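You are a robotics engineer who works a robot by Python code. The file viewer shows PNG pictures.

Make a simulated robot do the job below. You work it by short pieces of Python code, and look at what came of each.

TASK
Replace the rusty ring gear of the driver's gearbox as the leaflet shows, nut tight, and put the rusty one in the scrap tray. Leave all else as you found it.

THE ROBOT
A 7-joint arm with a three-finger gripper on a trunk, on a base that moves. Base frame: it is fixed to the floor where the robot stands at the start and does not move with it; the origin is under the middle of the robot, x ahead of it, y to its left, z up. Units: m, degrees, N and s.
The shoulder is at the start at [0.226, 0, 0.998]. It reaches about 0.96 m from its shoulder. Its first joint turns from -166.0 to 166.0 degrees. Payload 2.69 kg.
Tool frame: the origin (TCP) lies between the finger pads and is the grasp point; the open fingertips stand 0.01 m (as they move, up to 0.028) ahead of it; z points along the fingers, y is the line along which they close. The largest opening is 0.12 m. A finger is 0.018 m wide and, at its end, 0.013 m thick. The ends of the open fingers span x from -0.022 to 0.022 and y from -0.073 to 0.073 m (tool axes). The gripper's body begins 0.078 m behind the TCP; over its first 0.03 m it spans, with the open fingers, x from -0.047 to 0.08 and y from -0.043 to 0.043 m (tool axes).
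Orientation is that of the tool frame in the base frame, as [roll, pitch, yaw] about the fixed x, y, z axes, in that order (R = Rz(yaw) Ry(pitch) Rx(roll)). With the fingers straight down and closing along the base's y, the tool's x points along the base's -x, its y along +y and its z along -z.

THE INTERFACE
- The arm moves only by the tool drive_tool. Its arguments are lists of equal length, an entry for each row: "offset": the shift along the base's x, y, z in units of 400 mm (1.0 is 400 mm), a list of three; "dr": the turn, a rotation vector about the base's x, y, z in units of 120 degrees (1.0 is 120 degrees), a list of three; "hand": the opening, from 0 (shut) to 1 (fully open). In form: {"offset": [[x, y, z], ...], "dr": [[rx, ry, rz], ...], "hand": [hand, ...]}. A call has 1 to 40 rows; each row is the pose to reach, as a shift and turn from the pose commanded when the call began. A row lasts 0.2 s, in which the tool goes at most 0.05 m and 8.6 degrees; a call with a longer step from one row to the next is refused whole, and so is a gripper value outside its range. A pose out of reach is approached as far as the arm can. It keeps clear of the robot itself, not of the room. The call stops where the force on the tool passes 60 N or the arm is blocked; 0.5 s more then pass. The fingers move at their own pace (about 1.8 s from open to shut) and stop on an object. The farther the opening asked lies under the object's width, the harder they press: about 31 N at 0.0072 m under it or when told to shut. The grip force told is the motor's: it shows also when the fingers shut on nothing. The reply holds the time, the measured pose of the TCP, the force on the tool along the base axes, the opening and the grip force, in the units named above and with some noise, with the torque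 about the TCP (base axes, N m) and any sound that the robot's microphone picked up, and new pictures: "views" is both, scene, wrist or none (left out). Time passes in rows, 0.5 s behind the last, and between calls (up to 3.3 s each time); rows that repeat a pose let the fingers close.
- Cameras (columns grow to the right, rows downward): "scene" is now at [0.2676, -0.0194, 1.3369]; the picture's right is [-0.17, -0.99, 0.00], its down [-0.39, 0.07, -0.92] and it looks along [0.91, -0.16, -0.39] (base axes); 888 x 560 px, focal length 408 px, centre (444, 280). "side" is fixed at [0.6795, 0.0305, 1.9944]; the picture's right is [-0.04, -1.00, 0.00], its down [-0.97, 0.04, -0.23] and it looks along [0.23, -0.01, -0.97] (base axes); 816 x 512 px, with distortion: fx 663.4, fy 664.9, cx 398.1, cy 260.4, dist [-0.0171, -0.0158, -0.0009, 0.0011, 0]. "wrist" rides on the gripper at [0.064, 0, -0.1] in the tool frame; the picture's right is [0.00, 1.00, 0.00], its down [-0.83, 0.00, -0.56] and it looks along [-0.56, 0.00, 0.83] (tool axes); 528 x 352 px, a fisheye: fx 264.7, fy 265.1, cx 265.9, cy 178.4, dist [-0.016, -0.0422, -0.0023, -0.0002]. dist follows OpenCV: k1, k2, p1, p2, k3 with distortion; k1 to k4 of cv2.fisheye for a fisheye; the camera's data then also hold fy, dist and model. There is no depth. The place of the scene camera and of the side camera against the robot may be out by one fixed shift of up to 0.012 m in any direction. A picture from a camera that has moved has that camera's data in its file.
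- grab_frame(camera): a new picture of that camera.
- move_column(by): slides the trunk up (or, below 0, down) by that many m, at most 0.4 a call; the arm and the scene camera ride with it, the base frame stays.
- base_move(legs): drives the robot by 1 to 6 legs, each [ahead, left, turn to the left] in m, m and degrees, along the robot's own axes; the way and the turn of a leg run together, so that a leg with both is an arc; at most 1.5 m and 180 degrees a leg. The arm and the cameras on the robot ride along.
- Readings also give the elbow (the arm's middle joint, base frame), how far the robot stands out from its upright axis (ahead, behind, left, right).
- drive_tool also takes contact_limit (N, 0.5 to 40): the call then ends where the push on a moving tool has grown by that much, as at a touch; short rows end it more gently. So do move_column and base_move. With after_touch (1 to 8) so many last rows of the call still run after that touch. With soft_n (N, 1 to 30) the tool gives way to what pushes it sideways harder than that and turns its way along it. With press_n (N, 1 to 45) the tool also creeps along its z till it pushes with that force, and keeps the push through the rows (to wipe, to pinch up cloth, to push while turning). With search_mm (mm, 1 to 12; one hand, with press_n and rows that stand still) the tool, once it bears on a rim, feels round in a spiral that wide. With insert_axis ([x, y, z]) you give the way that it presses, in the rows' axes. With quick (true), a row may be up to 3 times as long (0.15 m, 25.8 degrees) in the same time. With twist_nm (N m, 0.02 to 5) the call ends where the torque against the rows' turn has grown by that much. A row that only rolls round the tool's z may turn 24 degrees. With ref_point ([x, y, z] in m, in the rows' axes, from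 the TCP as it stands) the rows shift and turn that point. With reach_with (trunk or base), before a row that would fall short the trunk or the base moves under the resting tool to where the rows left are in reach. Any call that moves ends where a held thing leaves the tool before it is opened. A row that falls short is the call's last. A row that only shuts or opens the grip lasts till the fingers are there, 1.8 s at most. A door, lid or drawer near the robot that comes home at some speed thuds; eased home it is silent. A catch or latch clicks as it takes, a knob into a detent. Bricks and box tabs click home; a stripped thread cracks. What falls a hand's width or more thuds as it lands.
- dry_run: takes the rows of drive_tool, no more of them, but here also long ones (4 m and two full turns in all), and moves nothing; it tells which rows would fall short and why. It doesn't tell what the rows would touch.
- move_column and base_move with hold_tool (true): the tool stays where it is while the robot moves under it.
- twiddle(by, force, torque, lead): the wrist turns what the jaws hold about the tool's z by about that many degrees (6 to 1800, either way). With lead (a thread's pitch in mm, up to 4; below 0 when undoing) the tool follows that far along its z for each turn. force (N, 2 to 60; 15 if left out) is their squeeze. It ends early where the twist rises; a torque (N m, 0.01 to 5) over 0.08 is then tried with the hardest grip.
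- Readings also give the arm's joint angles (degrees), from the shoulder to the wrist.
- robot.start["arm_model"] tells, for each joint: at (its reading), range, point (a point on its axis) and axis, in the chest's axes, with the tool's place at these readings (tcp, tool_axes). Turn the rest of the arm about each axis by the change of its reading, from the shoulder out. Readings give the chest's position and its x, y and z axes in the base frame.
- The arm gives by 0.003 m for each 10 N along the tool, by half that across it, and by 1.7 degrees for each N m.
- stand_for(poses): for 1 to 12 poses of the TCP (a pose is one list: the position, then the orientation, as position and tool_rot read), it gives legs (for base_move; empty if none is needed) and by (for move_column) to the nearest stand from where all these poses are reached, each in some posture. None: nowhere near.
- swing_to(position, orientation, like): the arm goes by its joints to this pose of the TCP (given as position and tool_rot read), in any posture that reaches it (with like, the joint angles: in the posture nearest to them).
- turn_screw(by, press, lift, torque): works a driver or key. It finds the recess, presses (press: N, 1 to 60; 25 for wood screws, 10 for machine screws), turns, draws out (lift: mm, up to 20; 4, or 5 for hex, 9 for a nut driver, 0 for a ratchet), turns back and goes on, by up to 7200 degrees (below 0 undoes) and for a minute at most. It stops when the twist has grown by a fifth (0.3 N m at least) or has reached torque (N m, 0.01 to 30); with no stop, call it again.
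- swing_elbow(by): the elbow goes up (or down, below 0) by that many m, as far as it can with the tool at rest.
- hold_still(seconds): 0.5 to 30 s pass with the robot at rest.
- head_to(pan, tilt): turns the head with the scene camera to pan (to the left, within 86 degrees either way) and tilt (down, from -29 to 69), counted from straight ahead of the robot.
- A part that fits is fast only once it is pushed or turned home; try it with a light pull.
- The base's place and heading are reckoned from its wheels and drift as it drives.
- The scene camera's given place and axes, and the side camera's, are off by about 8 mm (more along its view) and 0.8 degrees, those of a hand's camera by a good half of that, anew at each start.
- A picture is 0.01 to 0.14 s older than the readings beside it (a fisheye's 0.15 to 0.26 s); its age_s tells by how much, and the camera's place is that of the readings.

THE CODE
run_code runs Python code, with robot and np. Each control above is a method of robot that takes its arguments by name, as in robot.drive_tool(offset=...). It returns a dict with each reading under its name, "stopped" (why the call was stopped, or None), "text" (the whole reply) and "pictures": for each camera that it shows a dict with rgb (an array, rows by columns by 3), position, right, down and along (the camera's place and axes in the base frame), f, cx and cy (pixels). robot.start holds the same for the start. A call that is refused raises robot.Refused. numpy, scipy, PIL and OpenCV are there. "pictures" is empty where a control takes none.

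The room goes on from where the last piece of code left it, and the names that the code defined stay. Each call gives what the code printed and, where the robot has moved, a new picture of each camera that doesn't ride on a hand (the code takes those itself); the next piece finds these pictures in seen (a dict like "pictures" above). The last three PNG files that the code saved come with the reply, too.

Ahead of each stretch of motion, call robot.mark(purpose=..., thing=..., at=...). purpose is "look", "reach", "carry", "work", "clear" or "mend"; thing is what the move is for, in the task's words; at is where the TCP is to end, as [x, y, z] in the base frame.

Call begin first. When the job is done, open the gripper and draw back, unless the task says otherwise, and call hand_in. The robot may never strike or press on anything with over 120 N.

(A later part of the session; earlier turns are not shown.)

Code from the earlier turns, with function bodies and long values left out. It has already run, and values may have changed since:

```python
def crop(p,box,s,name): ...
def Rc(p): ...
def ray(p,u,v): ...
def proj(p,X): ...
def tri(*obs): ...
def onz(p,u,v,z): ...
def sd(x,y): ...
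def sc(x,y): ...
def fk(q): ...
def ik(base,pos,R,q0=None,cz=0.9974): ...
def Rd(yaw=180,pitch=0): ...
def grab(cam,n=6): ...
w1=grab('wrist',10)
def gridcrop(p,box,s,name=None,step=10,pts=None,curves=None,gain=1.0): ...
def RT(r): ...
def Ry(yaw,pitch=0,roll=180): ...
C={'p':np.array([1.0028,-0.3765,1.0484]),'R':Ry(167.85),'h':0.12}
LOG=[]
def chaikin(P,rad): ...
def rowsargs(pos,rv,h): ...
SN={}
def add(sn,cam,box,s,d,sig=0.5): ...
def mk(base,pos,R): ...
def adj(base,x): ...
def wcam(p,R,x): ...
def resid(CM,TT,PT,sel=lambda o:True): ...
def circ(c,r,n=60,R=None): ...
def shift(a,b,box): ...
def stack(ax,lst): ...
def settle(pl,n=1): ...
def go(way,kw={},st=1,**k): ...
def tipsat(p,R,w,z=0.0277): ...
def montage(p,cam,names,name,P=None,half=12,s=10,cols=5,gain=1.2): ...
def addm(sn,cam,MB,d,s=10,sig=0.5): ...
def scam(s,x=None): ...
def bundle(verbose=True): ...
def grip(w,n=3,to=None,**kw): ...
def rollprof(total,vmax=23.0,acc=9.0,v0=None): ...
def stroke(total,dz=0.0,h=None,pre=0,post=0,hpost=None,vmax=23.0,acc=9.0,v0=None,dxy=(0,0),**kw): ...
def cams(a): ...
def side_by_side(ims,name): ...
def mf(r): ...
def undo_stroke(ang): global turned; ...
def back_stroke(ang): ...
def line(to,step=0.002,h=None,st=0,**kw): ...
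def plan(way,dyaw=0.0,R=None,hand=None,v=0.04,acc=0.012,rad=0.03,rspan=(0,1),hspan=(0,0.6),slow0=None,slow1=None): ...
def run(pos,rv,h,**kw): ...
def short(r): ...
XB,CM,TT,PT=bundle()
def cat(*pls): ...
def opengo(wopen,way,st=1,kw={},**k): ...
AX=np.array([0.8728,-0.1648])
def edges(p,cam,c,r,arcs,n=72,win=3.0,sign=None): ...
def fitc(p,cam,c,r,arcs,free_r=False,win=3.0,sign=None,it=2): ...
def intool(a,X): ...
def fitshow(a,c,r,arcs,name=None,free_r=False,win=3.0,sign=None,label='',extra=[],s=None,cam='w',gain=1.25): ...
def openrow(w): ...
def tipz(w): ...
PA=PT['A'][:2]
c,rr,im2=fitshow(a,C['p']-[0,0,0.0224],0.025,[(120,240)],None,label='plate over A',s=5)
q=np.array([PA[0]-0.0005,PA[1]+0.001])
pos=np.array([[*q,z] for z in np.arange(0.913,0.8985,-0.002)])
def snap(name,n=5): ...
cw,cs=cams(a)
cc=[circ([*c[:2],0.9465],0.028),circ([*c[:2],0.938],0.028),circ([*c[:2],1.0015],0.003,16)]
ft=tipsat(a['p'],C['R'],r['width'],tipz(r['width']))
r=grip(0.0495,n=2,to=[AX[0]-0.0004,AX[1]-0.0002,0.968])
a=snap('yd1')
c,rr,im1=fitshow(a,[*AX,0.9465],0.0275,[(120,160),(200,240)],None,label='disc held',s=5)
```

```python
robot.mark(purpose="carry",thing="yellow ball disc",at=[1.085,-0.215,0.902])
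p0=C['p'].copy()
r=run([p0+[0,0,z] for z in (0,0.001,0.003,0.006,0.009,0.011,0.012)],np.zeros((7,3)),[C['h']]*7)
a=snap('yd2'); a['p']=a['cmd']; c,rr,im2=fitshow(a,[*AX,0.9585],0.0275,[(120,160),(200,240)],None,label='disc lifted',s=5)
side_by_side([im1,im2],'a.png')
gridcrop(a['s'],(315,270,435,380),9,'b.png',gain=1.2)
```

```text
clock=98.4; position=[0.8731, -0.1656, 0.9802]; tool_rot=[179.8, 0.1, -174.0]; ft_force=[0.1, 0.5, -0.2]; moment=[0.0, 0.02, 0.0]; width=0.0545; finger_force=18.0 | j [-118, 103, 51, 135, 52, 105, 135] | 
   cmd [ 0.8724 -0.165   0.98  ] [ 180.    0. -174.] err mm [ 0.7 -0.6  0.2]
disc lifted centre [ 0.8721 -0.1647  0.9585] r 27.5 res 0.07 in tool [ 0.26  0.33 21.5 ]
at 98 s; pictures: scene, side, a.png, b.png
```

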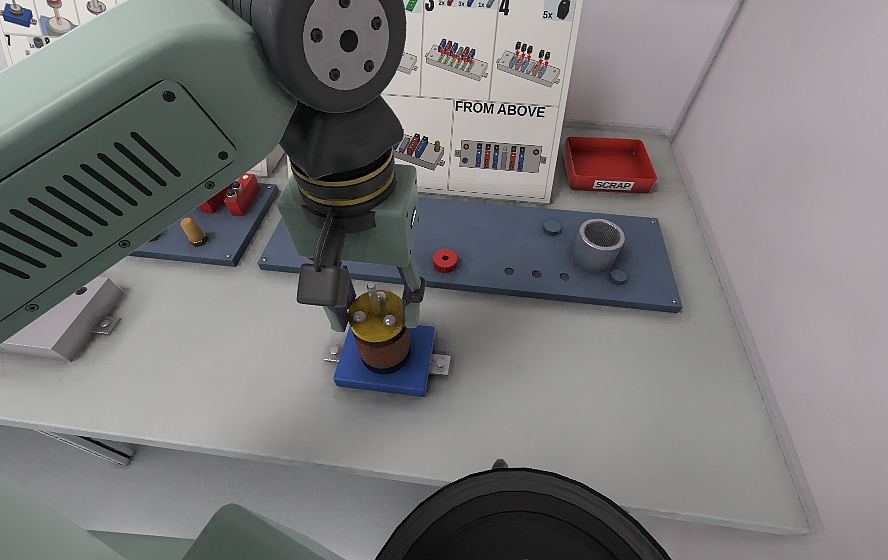

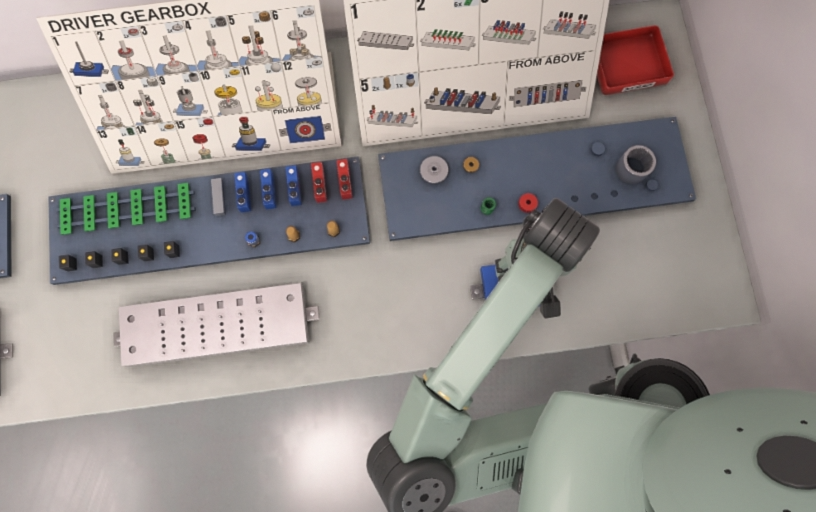

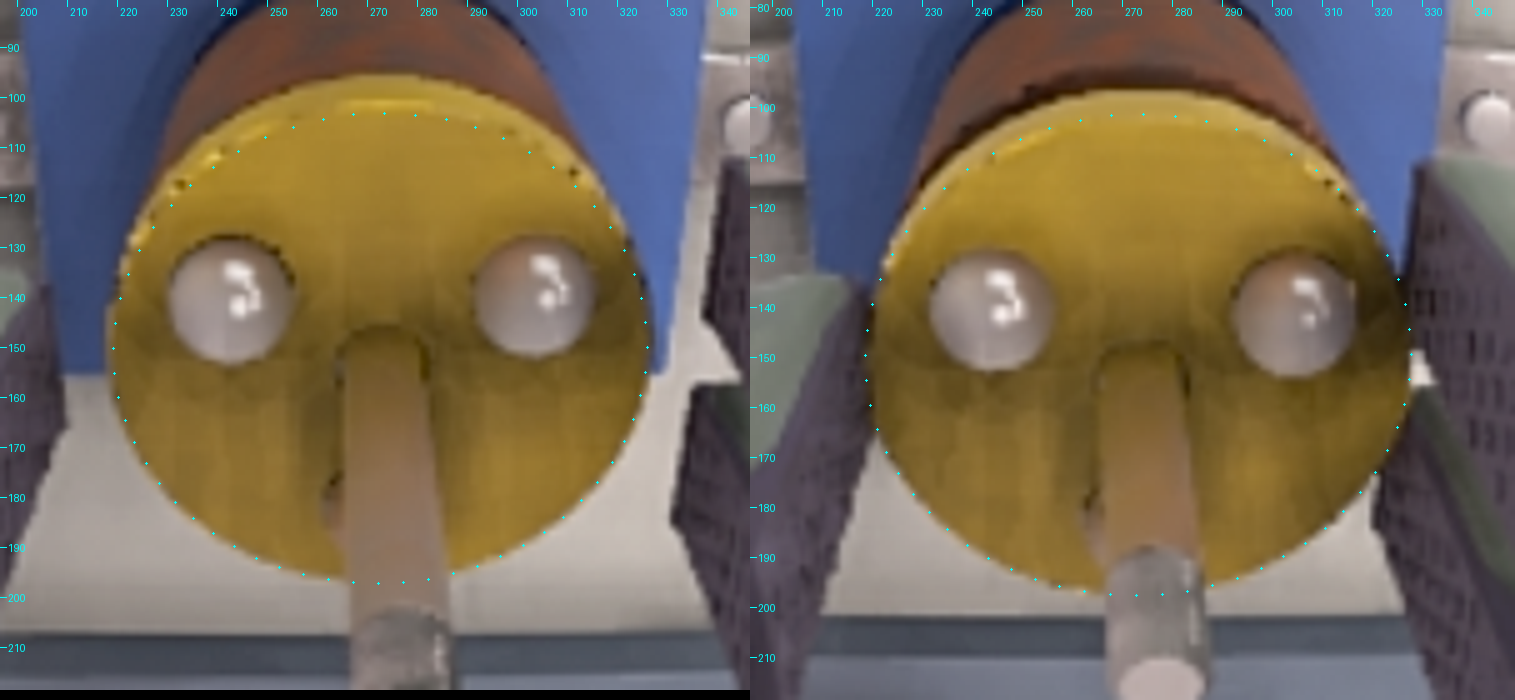

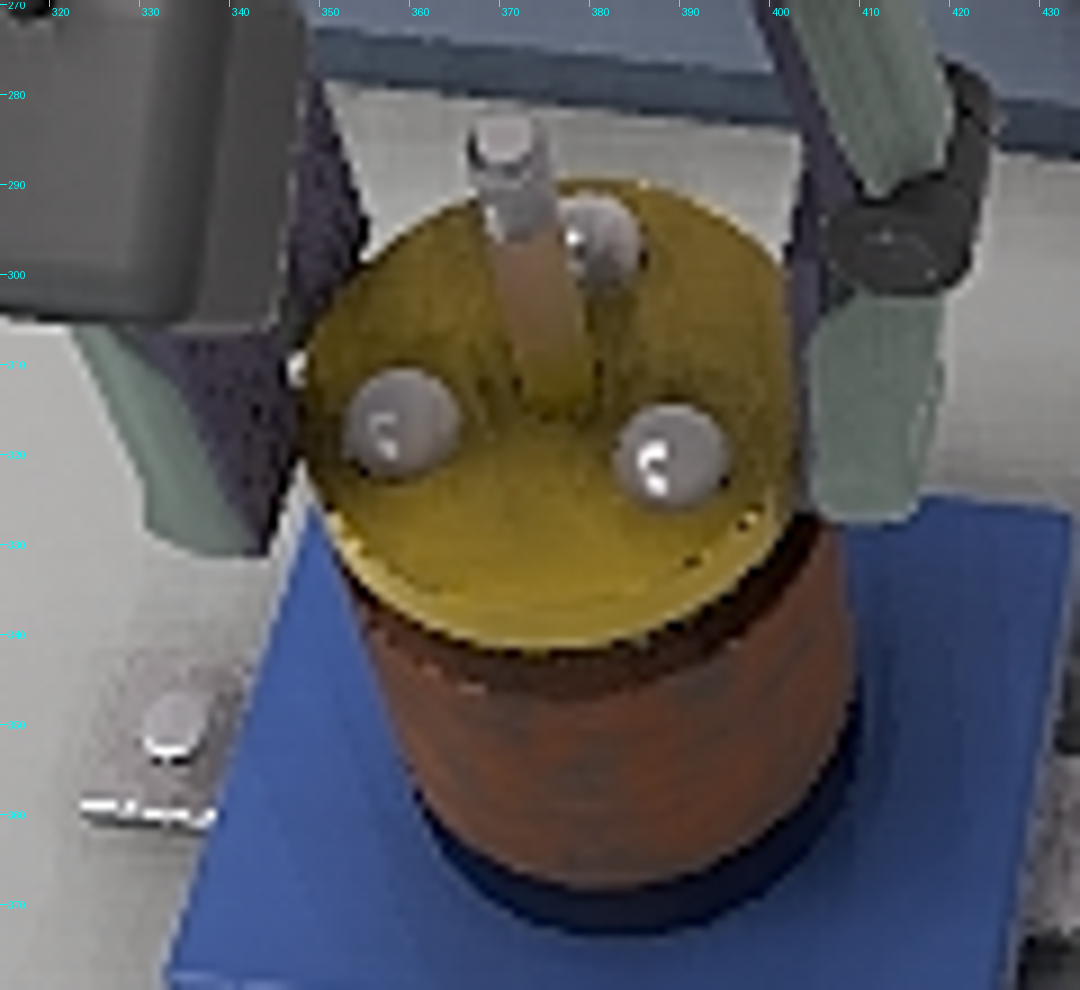

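```python
def snap(name,n=5):
    r=C['r']
    SN[name]={'w':grab('wrist',n),'s':grab('scene',n),'r':r,'p':C['p'].copy(),'m':np.array(r['position'],float),'R':C['R'],'h':C['h']}
    return SN[name]
YDP=np.array([1.085,-0.215])
robot.mark(purpose="carry",thing="yellow ball disc",at=[*YDP,0.902])
r=go([[*C['p'][:2],1.07],[*YDP,1.05],[*YDP,0.910]],rad=[0.027,0.08],v=0.03,acc=0.007,slow0=(0.055,0.009),slow1=(0.004,0.004),st=0)
r=line([*YDP,0.897],step=0.0015,contact_limit=2.5)
a=snap('yd3'); YDL=C['p'].copy(); cw,cs=cams(a)
c,rr,im=fitshow(a,[*YDP,C['p'][2]-0.0215],0.0275,[(120,240)],'a.png',label='disc down')
gridcrop(a['s'],(335,270,435,380),10,'b.png',gain=1.3,curves=[proj(cs,circ([*AX,0.938],0.0275,40))])
gridcrop(a['s'],(410,170,520,280),8,'c.png',gain=1.2)
```

```text
clock=103.5; position=[1.0853, -0.2149, 0.91]; tool_rot=[179.8, 0.1, -174.0]; ft_force=[-0.1, -1.0, -0.2]; moment=[0.01, 0.01, 0.02]; width=0.0545; finger_force=18.1 | j [-83, 101, 74, 112, 73, 99, 129] | 
   cmd [ 1.085 -0.215  0.91 ] [ 180.    0. -174.] err mm [0.3 0.1 0. ]
clock=105.3; position=[1.0852, -0.215, 0.9036]; tool_rot=[179.8, 0.1, -174.0]; ft_force=[1.0, -0.2, 0.3]; moment=[-0.05, 0.01, 0.03]; width=0.0545; finger_force=17.7 | j [-83, 101, 75, 112, 74, 98, 129] | stopped in row 7: the force on the tool changed by as much as was asked; the commanded pose now lies on the row's line, as far along as the tool got
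   cmd [ 1.085  -0.215   0.9036] [ 180.    0. -174.] err mm [0.2 0.  0. ]
disc down centre [ 1.0851 -0.2146  0.8821] r 27.5 res 0.1 in tool [-0.1   0.37 21.5 ]
at 105 s; pictures: scene, side, a.png, b.png, c.png
```

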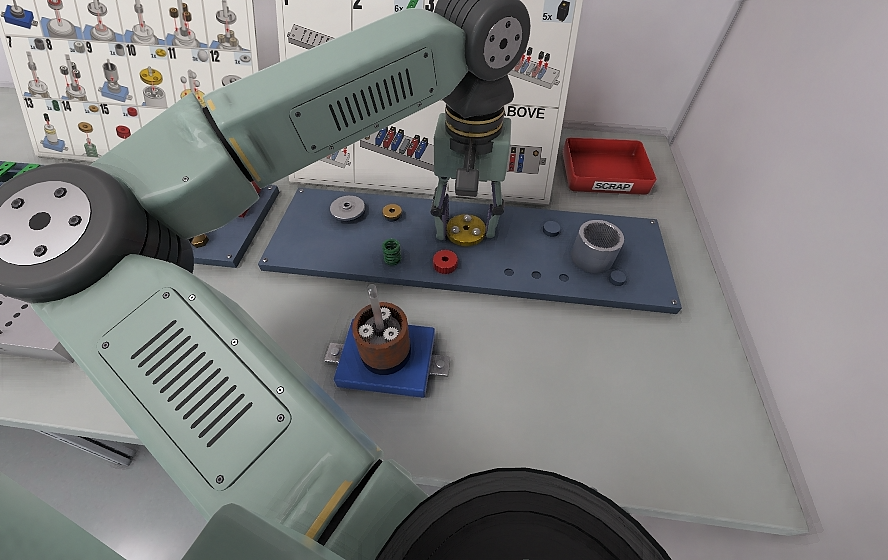

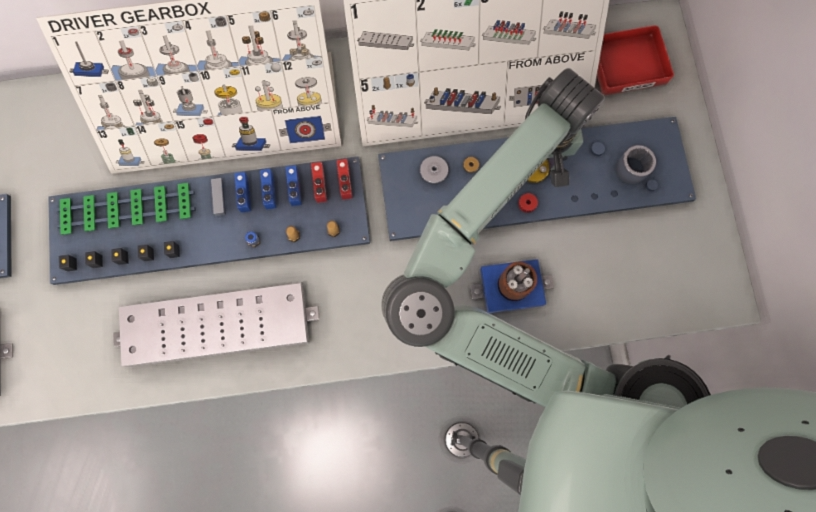

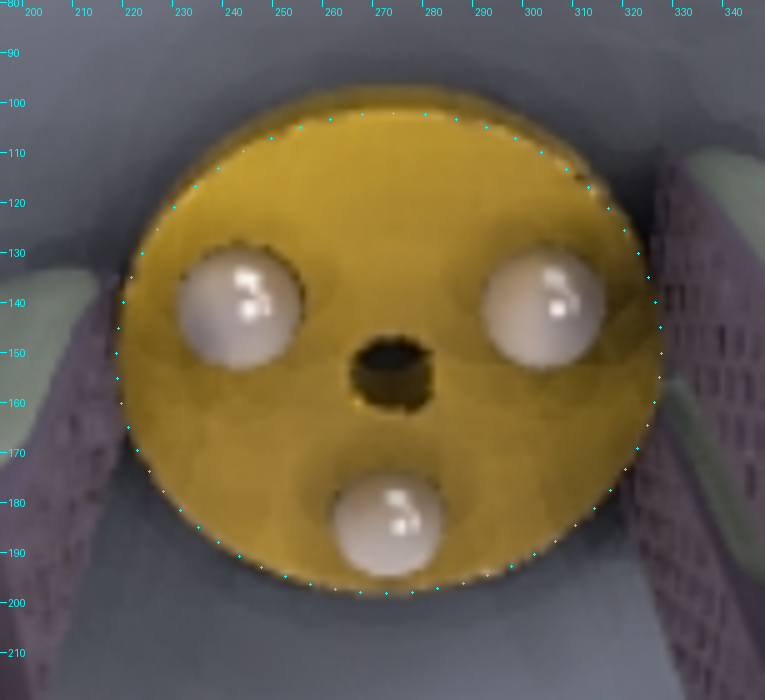

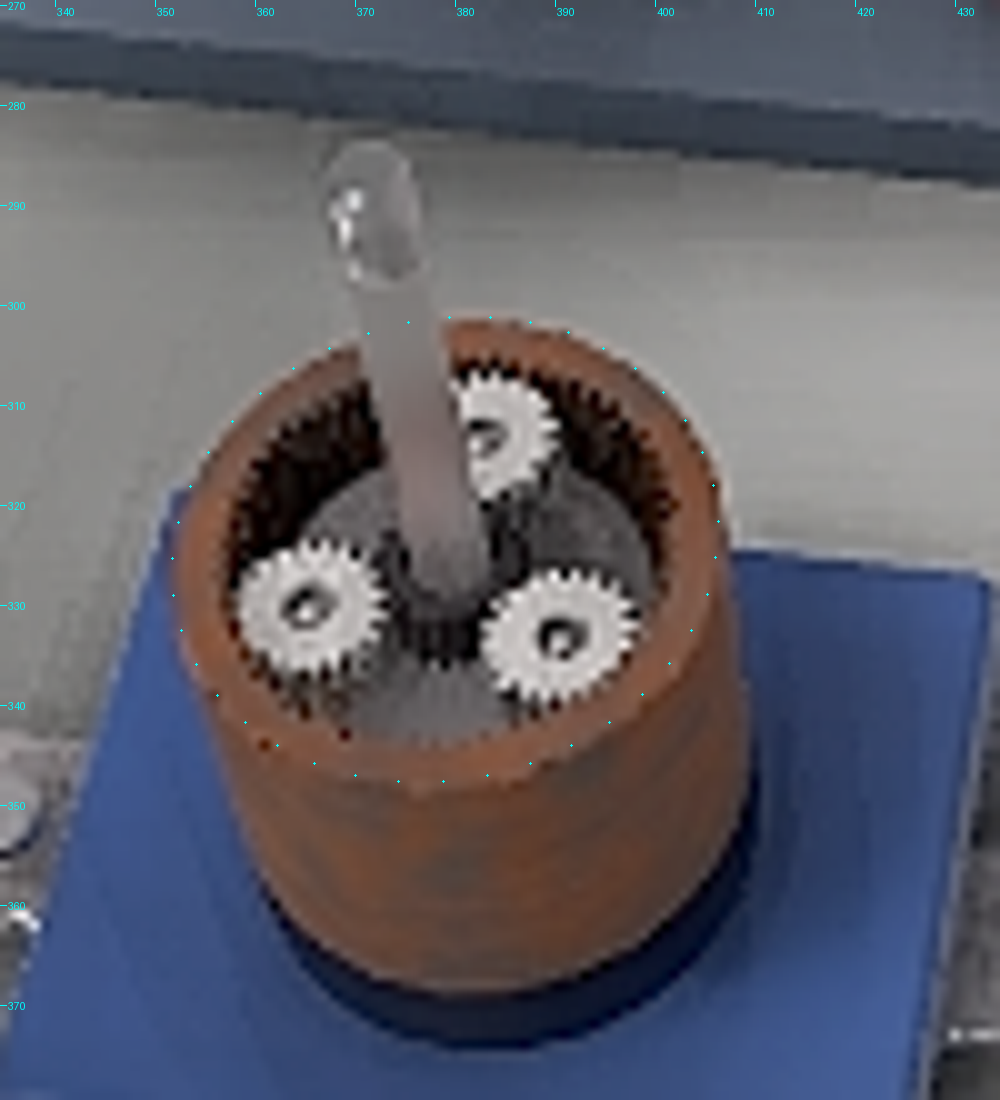

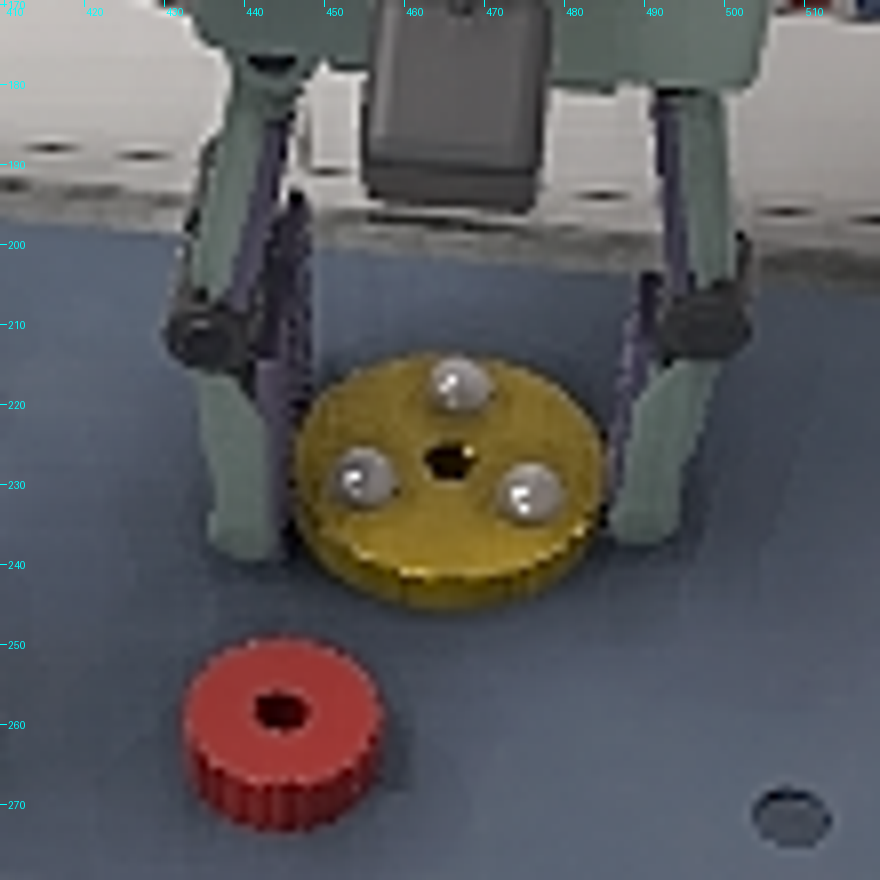

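```python
robot.mark(purpose="clear",thing="yellow ball disc",at=list(C['p']))
r=openrow(0.067)
a=snap('yd4'); c,rr,im=fitshow(a,[*YDP,0.881],0.0275,[(100,260)],None,label='disc parked',free_r=True); YDC=c
robot.mark(purpose="reach",thing="rusty ring gear",at=[*AX,0.946])
r=go([[*C['p'][:2],1.05],[*AX,1.05],[*AX,0.946]],rad=[0.08,0.025],hand=0.070,hspan=(0.25,0.6),slow0=(0.010,0.010),slow1=(0.020,0.008),st=2)
a=snap('rr0',10); cw,cs=cams(a)
c,rr,im=fitshow(a,[*AX,0.937],0.0275,[(100,160),(200,260)],None,label='ring top',free_r=True)
cc=[circ([*AX,0.937],0.0275),circ([*AX,1.0015],0.003,16)]
gridcrop(a['w'],(190,95,360,290),6,'a.png',curves=[proj(cw,c) for c in cc],gain=1.4)
cs1=CM[('n1','s')]; cw1=CM[('n1','w')]
f=lambda x,y:(cs1,490+x/6-.5,130+y/6-.5); g=lambda x,y:(cw1,x/2.5-.5,y/2.5-.5)
for n,p_,q_ in [('FR',(995,297),(586,650)),('BR',(905,68),(648,733)),('BL',(520,52),(818,695)),('footFR',(945,385),(592,620)),('footFL',(485,365),(775,572)),('leafletFR',(355,448),(822,507))]: print(n,*tri(f(*p_),g(*q_)))
print('rim FL',onz(*f(508,287),0.885))
side_c=CM[('x','side')]
gridcrop(w1,(215,190,400,352),6,'b.png',gain=1.2)
```

```text
clock=106.1; position=[1.0852, -0.2149, 0.9035]; tool_rot=[179.8, 0.1, -174.0]; ft_force=[0.5, -0.4, 0.9]; mean force=[-0.08, -0.06, -0.44]; moment=[0.01, -0.01, 0.02]; width=0.0671; finger_force=0.1 | j [-83, 101, 75, 112, 74, 98, 129] | 
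   cmd [ 1.085  -0.215   0.9036] [ 180.    0. -174.] err mm [ 0.2  0.1 -0.1]
disc parked centre [ 1.0855 -0.2145  0.881 ] r 27.82 res 0.08 in tool [-0.59  0.43 22.6 ]
clock=110.0; position=[0.8731, -0.1651, 0.9473]; tool_rot=[-179.8, -0.2, -174.0]; ft_force=[-0.2, -0.3, -0.6]; mean force=[-0.11, 0.35, -0.51]; moment=[-0.01, 0.01, 0.0]; width=0.0692; finger_force=0.0 | j [-118, 99, 55, 139, 56, 104, 134] | 
   cmd [ 0.8728 -0.1648  0.946 ] [ 180.    0. -174.] err mm [ 0.3 -0.3  1.3]
ring top centre [ 0.8723 -0.1655  0.937 ] r 27.84 res 0.05 in tool [ 0.62 -0.66  9.  ]
FR [ 1.2146 -0.47    0.9133] [0.0, 0.0]
BR [ 1.3668 -0.4707  0.878 ] [0.0004, 0.0004]
BL [ 1.2478 -0.3478  0.9414] [0.0008, 0.0008]
footFR [ 1.2504 -0.4816  0.8583] [0.0002, 0.0002]
footFL [ 1.2324 -0.3605  0.8568] [0.0009, 0.0009]
leafletFR [ 1.1838 -0.3284  0.8616] [0.0, 0.0]
rim FL [ 1.2285 -0.36    0.885 ]
at 110 s; pictures: scene, side, a.png, b.png
```

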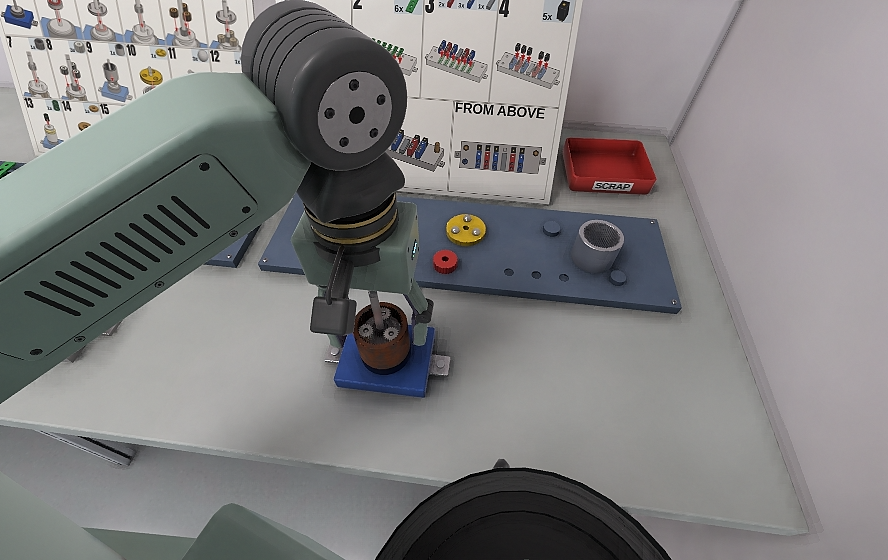

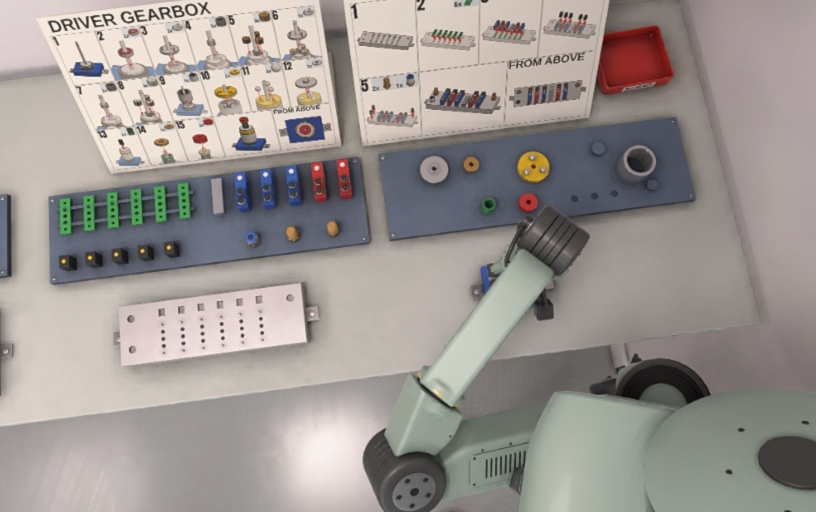

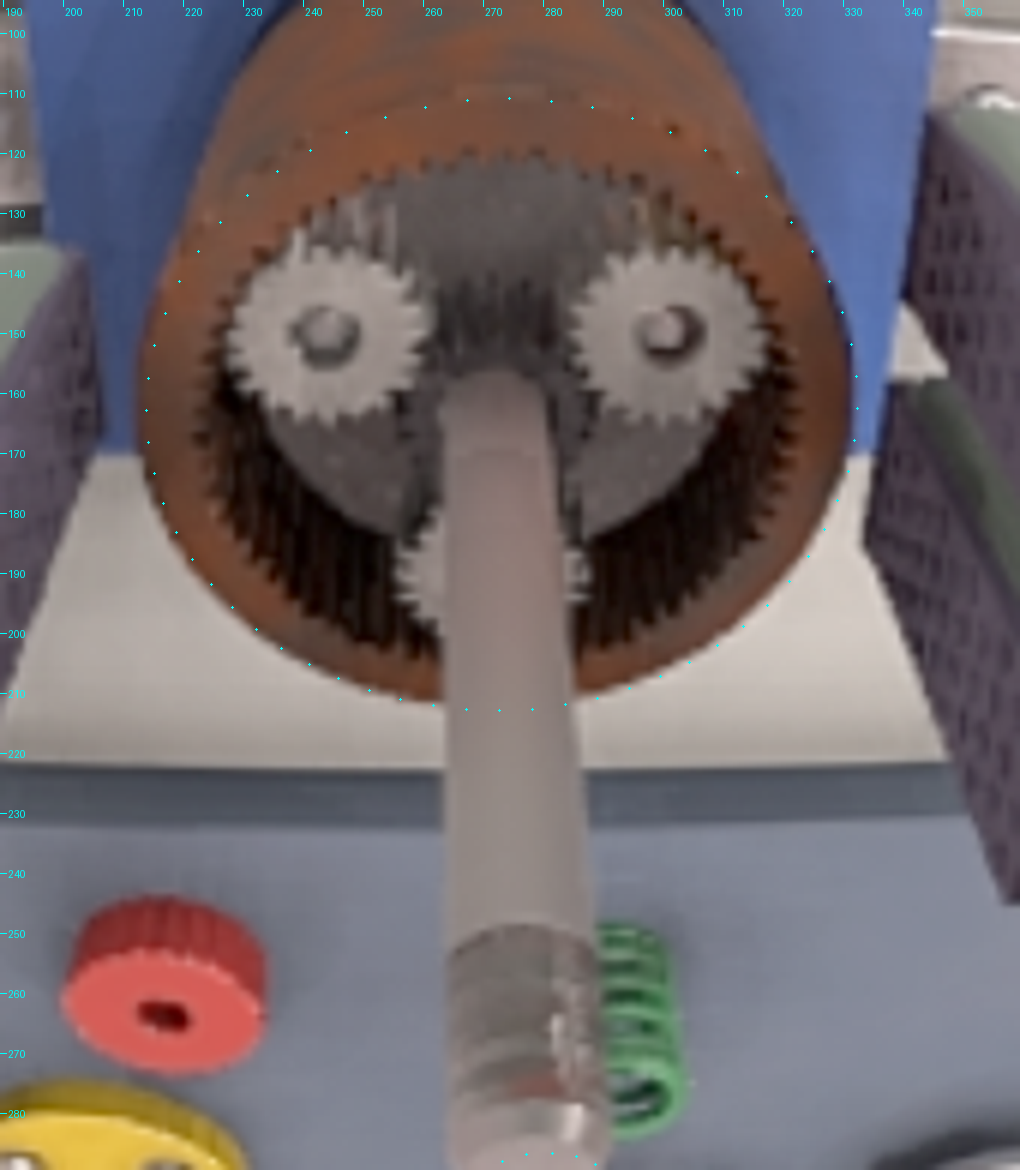

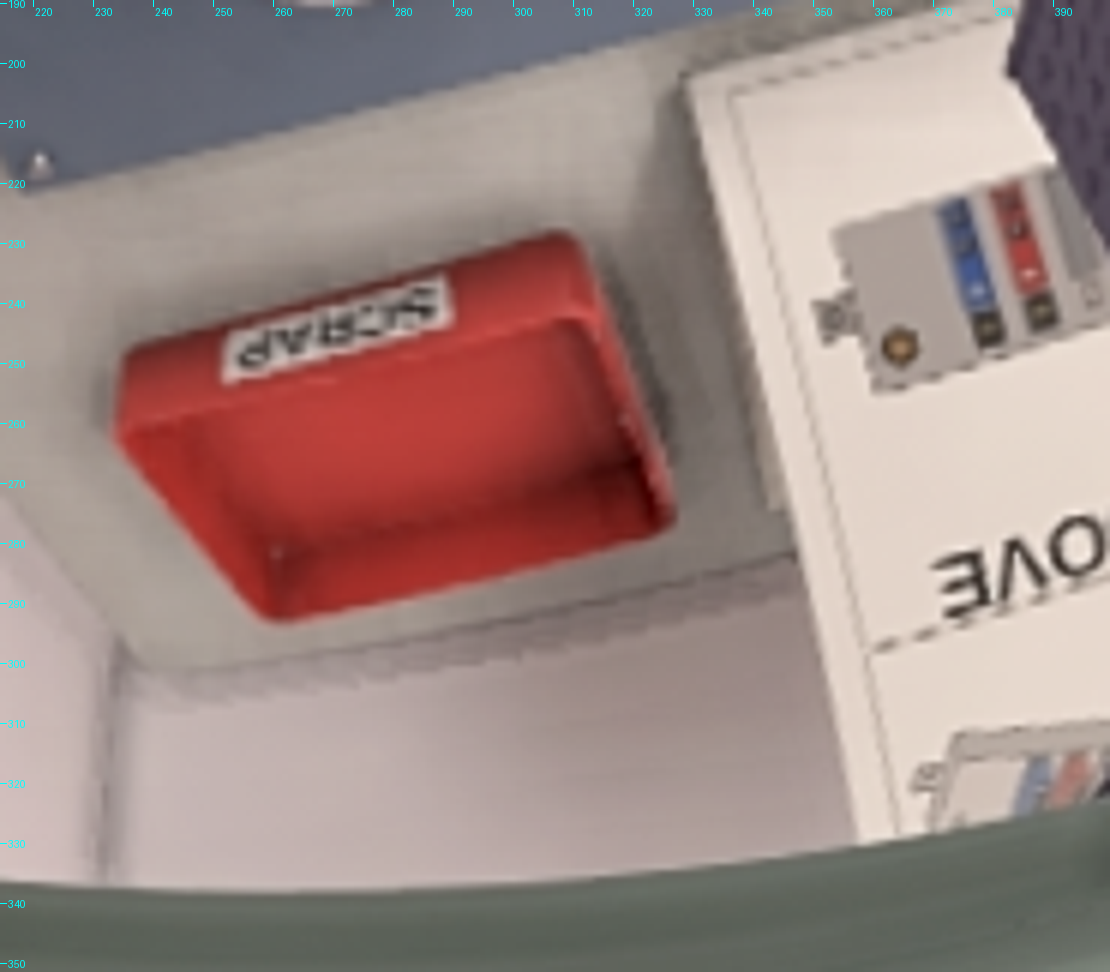

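```python
for n,p_ in [('FL',(508,287)),('FR',(995,297)),('BR',(905,68)),('BL',(520,52))]: print(n,onz(*f(*p_),0.89))
for n,p_ in [('FL',(598,318)),('FR',(114,436)),('BR',(272,625)),('BL',(680,522))]: print(n,onz(cw1,215+p_[0]/6-.5,190+p_[1]/6-.5,0.89))
o,d=ray(CM[('x','s0')],487.3,195.3); nrm=np.array([-np.sin(np.radians(6)),np.cos(np.radians(6)),0]); tt=(np.array([1.1838,-0.3284,0.86])-o)@nrm/(d@nrm); print('leaflet top right',o+tt*d)
robot.mark(purpose="reach",thing="rusty ring gear",at=[*AX,0.946])
r=grip(0.048,n=3,to=[AX[0]-0.0003,AX[1]-0.0008,0.9455])
a=snap('rr1',10); RRG=C['p'].copy()
robot.mark(purpose="carry",thing="rusty ring gear",at=[1.285,-0.42,0.915])
p0=C['p'].copy()
r=run([p0+[0,0,z] for z in (0.001,0.003,0.006,0.009,0.012,0.014,0.015,0.015,0.015)],np.zeros((9,3)),[C['h']]*9)
b=snap('rr2')
side_by_side([gridcrop(x['w'],(205,95,345,235),5,gain=1.6) for x in (a,b)],'a.png')
gridcrop(b['s'],(330,270,435,385),9,'b.png',gain=1.5)
```

```text
FL [ 1.2218 -0.3589  0.89  ]
FR [ 1.2475 -0.4819  0.89  ]
BR [ 1.3476 -0.4651  0.89  ]
BL [ 1.3295 -0.3583  0.89  ]
FL [ 1.2302 -0.3569  0.89  ]
FR [ 1.2489 -0.4831  0.89  ]
BR [ 1.3506 -0.4649  0.89  ]
BL [ 1.3259 -0.3407  0.89  ]
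leaflet top right [ 1.3262 -0.3134  1.1242]
clock=111.8; position=[0.8714, -0.1665, 0.9451]; tool_rot=[-179.8, -0.2, -173.9]; ft_force=[0.0, -0.2, -0.4]; mean force=[0.17, -0.65, 0.25]; moment=[0.02, 0.01, 0.01]; width=0.0552; finger_force=30.5 | j [-118, 99, 55, 139, 56, 104, 133] | 
   cmd [ 0.8725 -0.1656  0.9455] [ 180.    0. -174.] err mm [-1.1 -0.9 -0.4]
clock=113.7; position=[0.8713, -0.1663, 0.9606]; tool_rot=[-179.8, -0.3, -173.9]; ft_force=[0.3, 0.3, -3.7]; mean force=[0.14, 0.0, -2.8]; moment=[-0.02, 0.02, -0.01]; width=0.0552; finger_force=29.8 | j [-119, 101, 53, 137, 54, 104, 134] | 
   cmd [ 0.8725 -0.1656  0.9605] [ 180.    0. -174.] err mm [-1.2 -0.7  0.1]
at 114 s; pictures: scene, side, a.png, b.png
```

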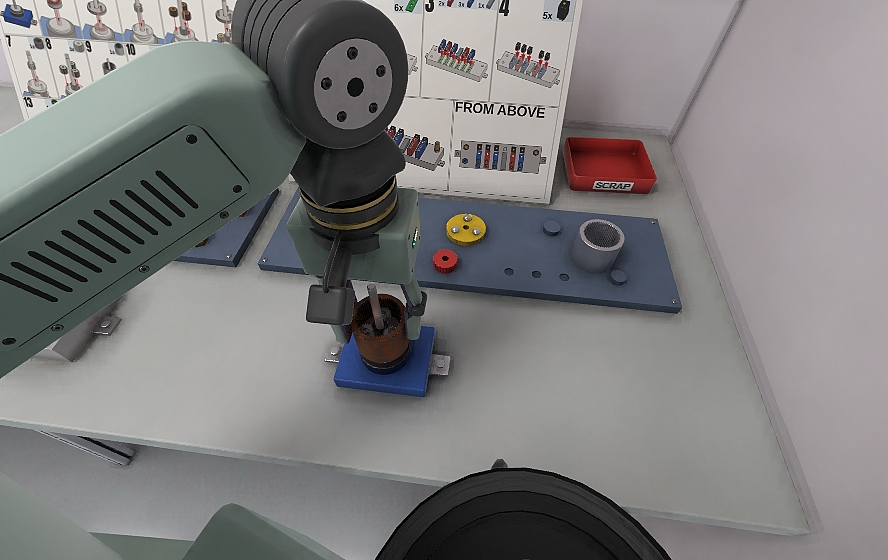

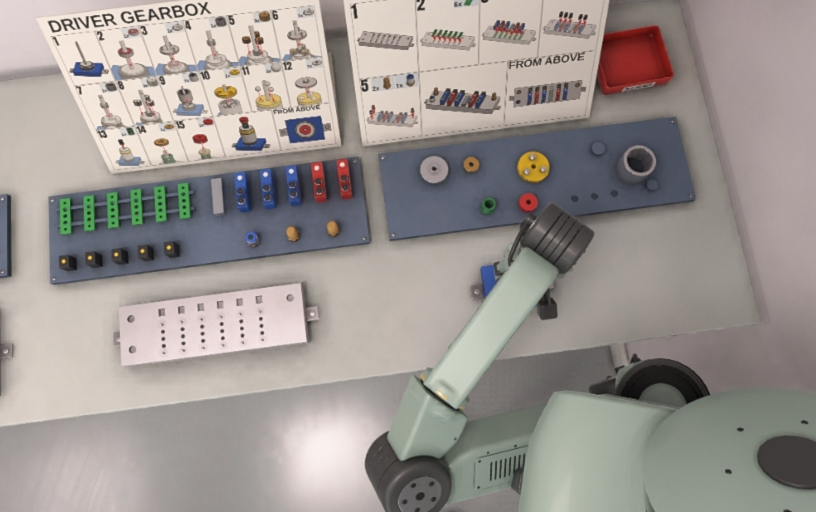

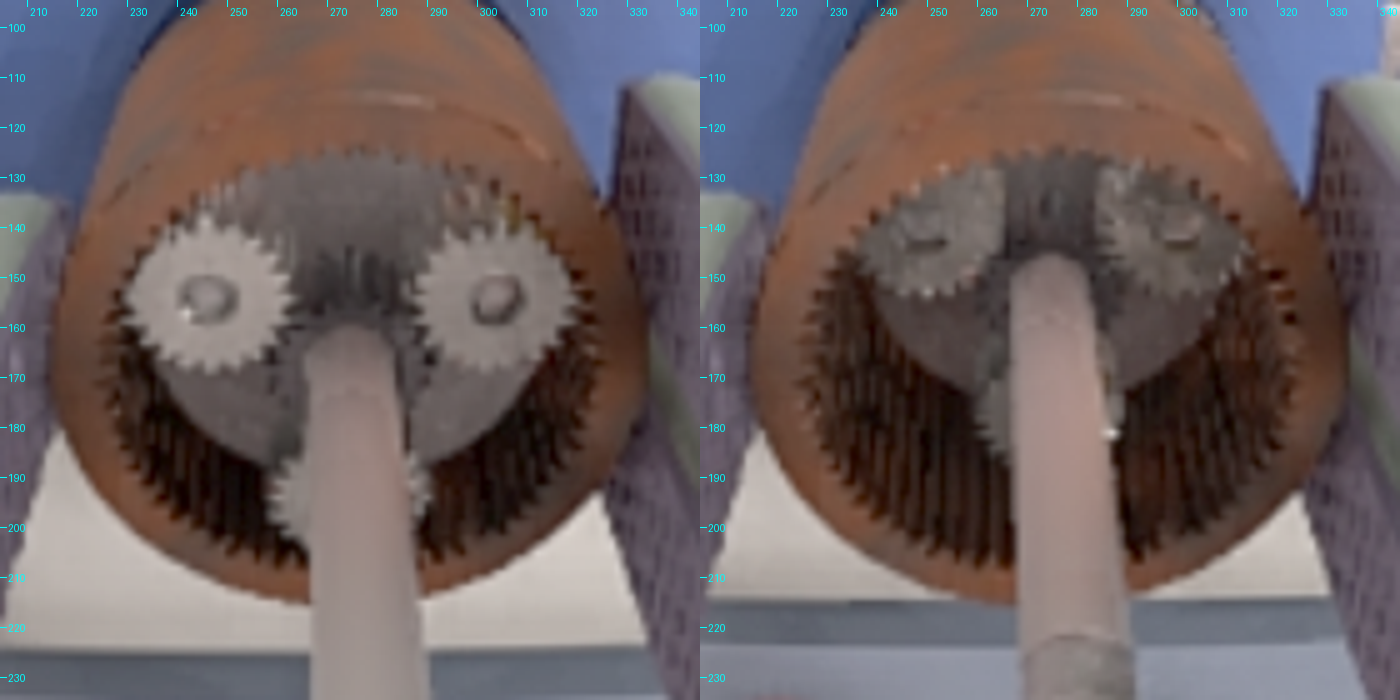

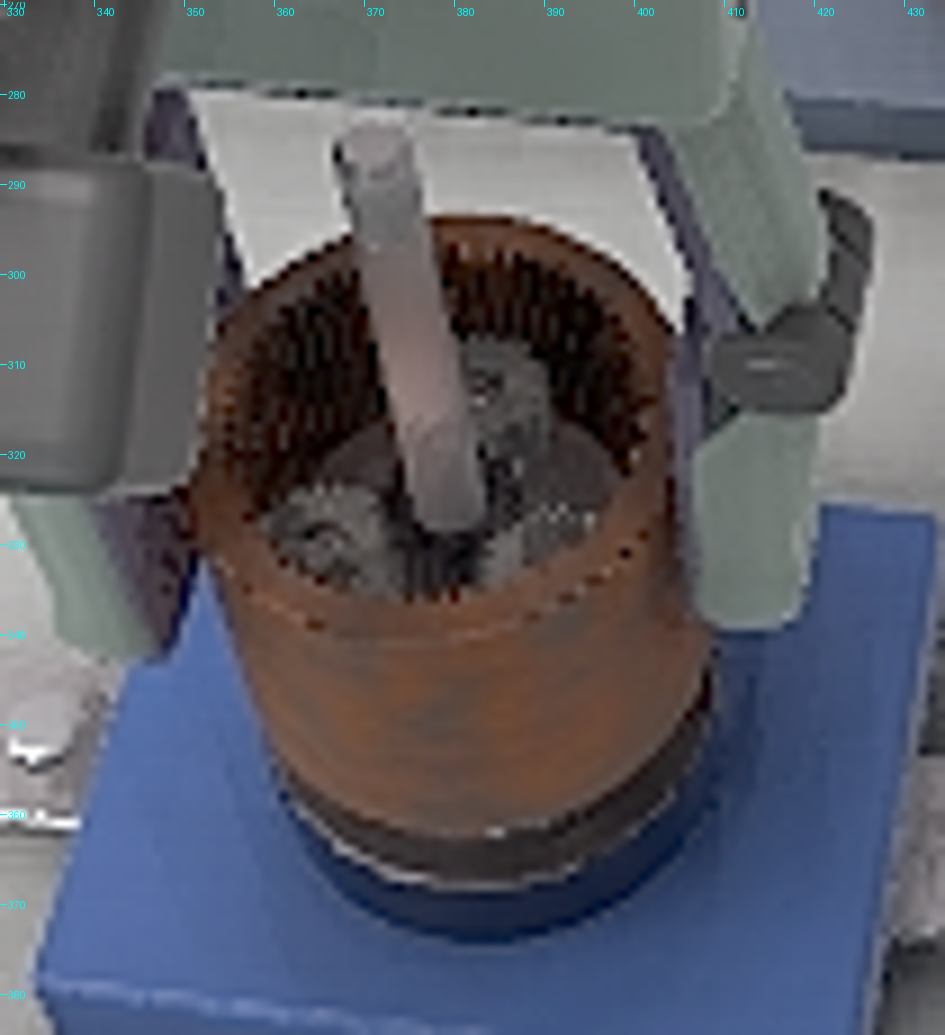

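```python
TR=np.array([1.287,-0.419])
robot.mark(purpose="carry",thing="rusty ring gear",at=[*TR,0.915])
pl=settle(plan([[*C['p'][:2],1.088],[1.13,-0.41,1.03],[*TR,0.985],[*TR,0.926]],rad=[0.026,0.08,0.03],v=0.04,acc=0.010,slow0=(0.032,0.008),slow1=(0.006,0.006)))
print(len(pl[0]),robot.dry_run(**rowsargs(*pl))['text'])
low=[p for p in pl[0] if 0.008<np.hypot(*(p[:2]-AX))<0.06]; print(np.array(low))
d=robot.dry_run(**rowsargs(*pl))['text']
if 'every row' in d:
    r=run(*pl); a=snap('rr3'); crop(a['w'],(0,0,528,352),2.5,'a.png'); gridcrop(a['s'],(520,80,700,220),6,'b.png')
```

```text
26 every row is in reach
[[ 0.9039 -0.1954  1.0809]]
clock=119.2; position=[1.2869, -0.4195, 0.9269]; tool_rot=[-179.9, -0.1, -174.0]; ft_force=[0.5, -0.4, -4.0]; moment=[0.0, -0.02, -0.01]; width=0.0552; finger_force=29.9 | j [-34, 106, 89, 60, 75, 98, 133] | 
   cmd [ 1.287 -0.419  0.926] [ 180.    0. -174.] err mm [-0.1 -0.5  0.9]
at 119 s; pictures: scene, side, a.png, b.png
```

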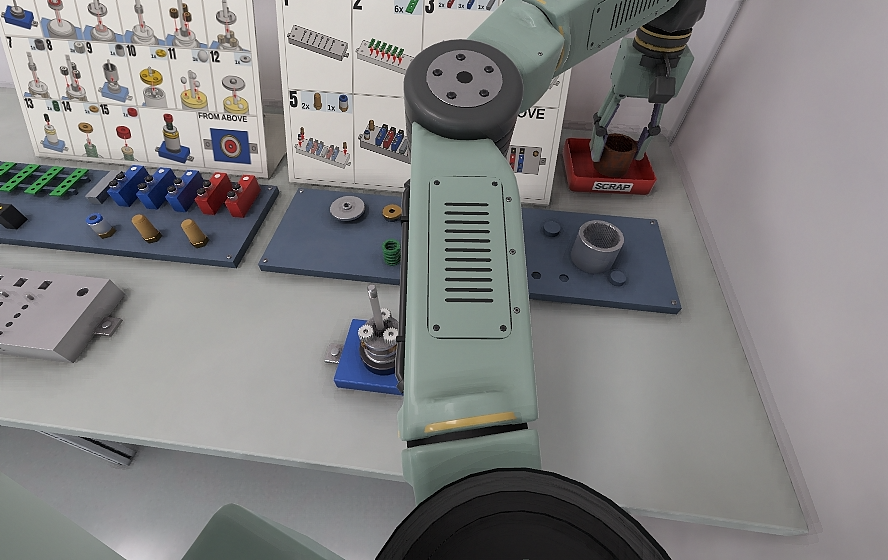

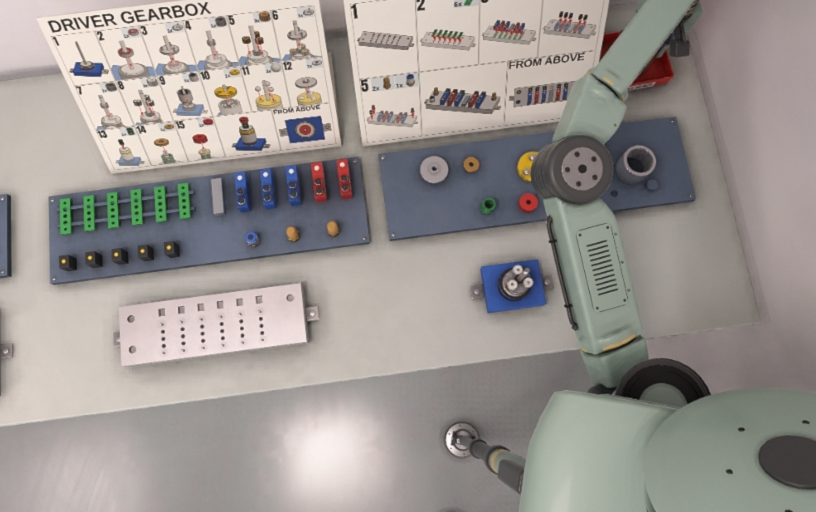

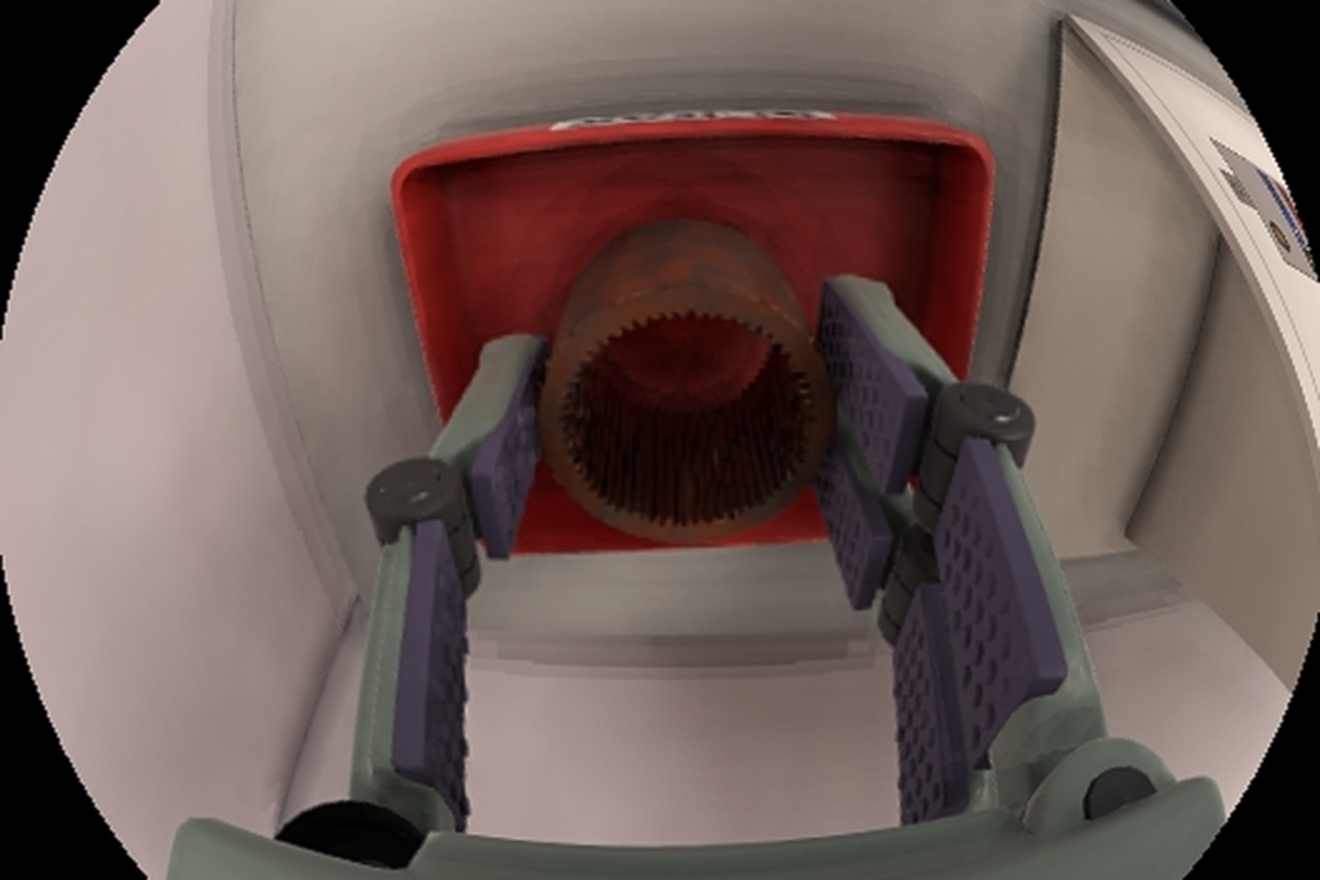

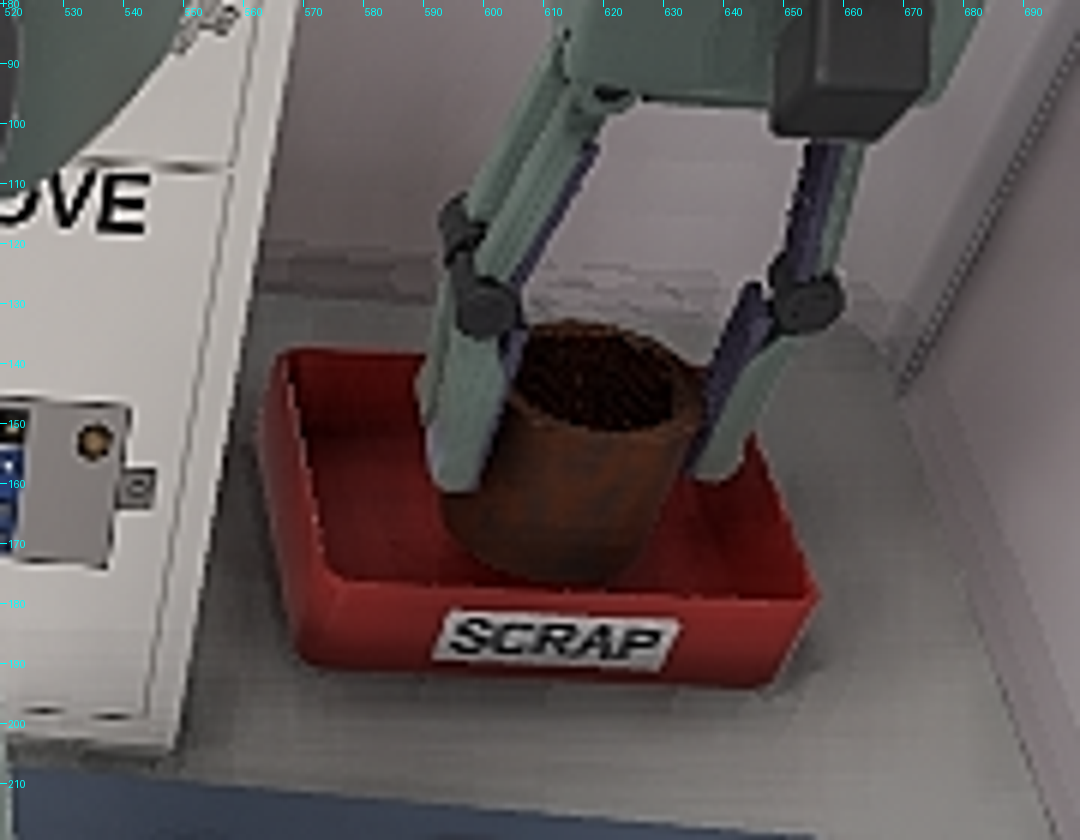

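```python
robot.mark(purpose="carry",thing="rusty ring gear",at=[*TR,0.915])
r=line([*TR,0.908],step=0.002,contact_limit=4.5)
assert r['stopped']
robot.mark(purpose="clear",thing="rusty ring gear",at=list(C['p']))
r=openrow(0.069)
NR=PT['ring'][:2].copy()
robot.mark(purpose="reach",thing="new ring gear",at=[*NR,0.9235])
r=go([[*TR,0.975],[*NR,0.975],[*NR,0.9245]],rad=[0.028,0.022],slow0=(0.012,0.010),slow1=(0.018,0.008),st=2)
a=snap('nr0',10); cw,cs=cams(a)
c,rr,im=fitshow(a,[*NR,0.915],0.0278,[(100,260)],'a.png',label='new ring top',free_r=True)
c2,rr,im=fitshow(a,[*NR,0.872],0.0278,[(-50,50)],None,label='new ring bottom')
c3,rr,im=fitshow(SN['rr0'],[*AX,0.937],0.0278,[(100,160),(200,260)],None,label='old ring top')
crop(a['w'],(0,0,528,352),2.2,'b.png')
```

```text
clock=121.5; position=[1.289, -0.4203, 0.9148]; tool_rot=[-179.9, 0.1, -174.0]; ft_force=[-0.3, 0.2, -2.1]; moment=[-0.01, -0.03, 0.04]; width=0.0552; finger_force=30.3 | j [-34, 105, 89, 61, 76, 97, 133] | stopped in row 9: the force on the tool changed by as much as was asked; the commanded pose now lies on the row's line, as far along as the tool got
   cmd [ 1.287  -0.419   0.9148] [ 180.    0. -174.] err mm [ 2.  -1.3 -0. ]
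clock=122.3; position=[1.289, -0.4203, 0.9149]; tool_rot=[-179.9, 0.1, -174.0]; ft_force=[-0.6, -0.7, -0.1]; mean force=[-0.38, 0.18, -0.29]; moment=[-0.03, 0.01, -0.02]; width=0.0694; finger_force=0.0 | j [-34, 105, 89, 61, 76, 97, 133] | 
   cmd [ 1.287  -0.419   0.9148] [ 180.    0. -174.] err mm [ 2.  -1.3  0.1]
clock=125.4; position=[1.0769, -0.3932, 0.9258]; tool_rot=[180.0, 0.0, -173.9]; ft_force=[0.5, -2.6, 1.8]; mean force=[0.48, -1.22, 1.69]; moment=[0.06, 0.06, 0.04]; width=0.0693; finger_force=0.1 | j [-62, 109, 77, 113, 66, 93, 107] | 
   cmd [ 1.0773 -0.3915  0.9245] [ 180.    0. -174.] err mm [-0.4 -1.7  1.3]
new ring top centre [ 1.0879 -0.3737  0.915 ] r 9.37 res 0.07 in tool [-12.41  16.55   9.5 ]
new ring bottom centre [ 1.0761 -0.3932  0.872 ] r 27.8 res 0.03 in tool [ 1.38 -1.58 52.5 ]
old ring top centre [ 0.8723 -0.1655  0.937 ] r 27.8 res 0.05 in tool [ 0.56 -0.65  9.  ]
at 125 s; pictures: scene, side, a.png, b.png
```

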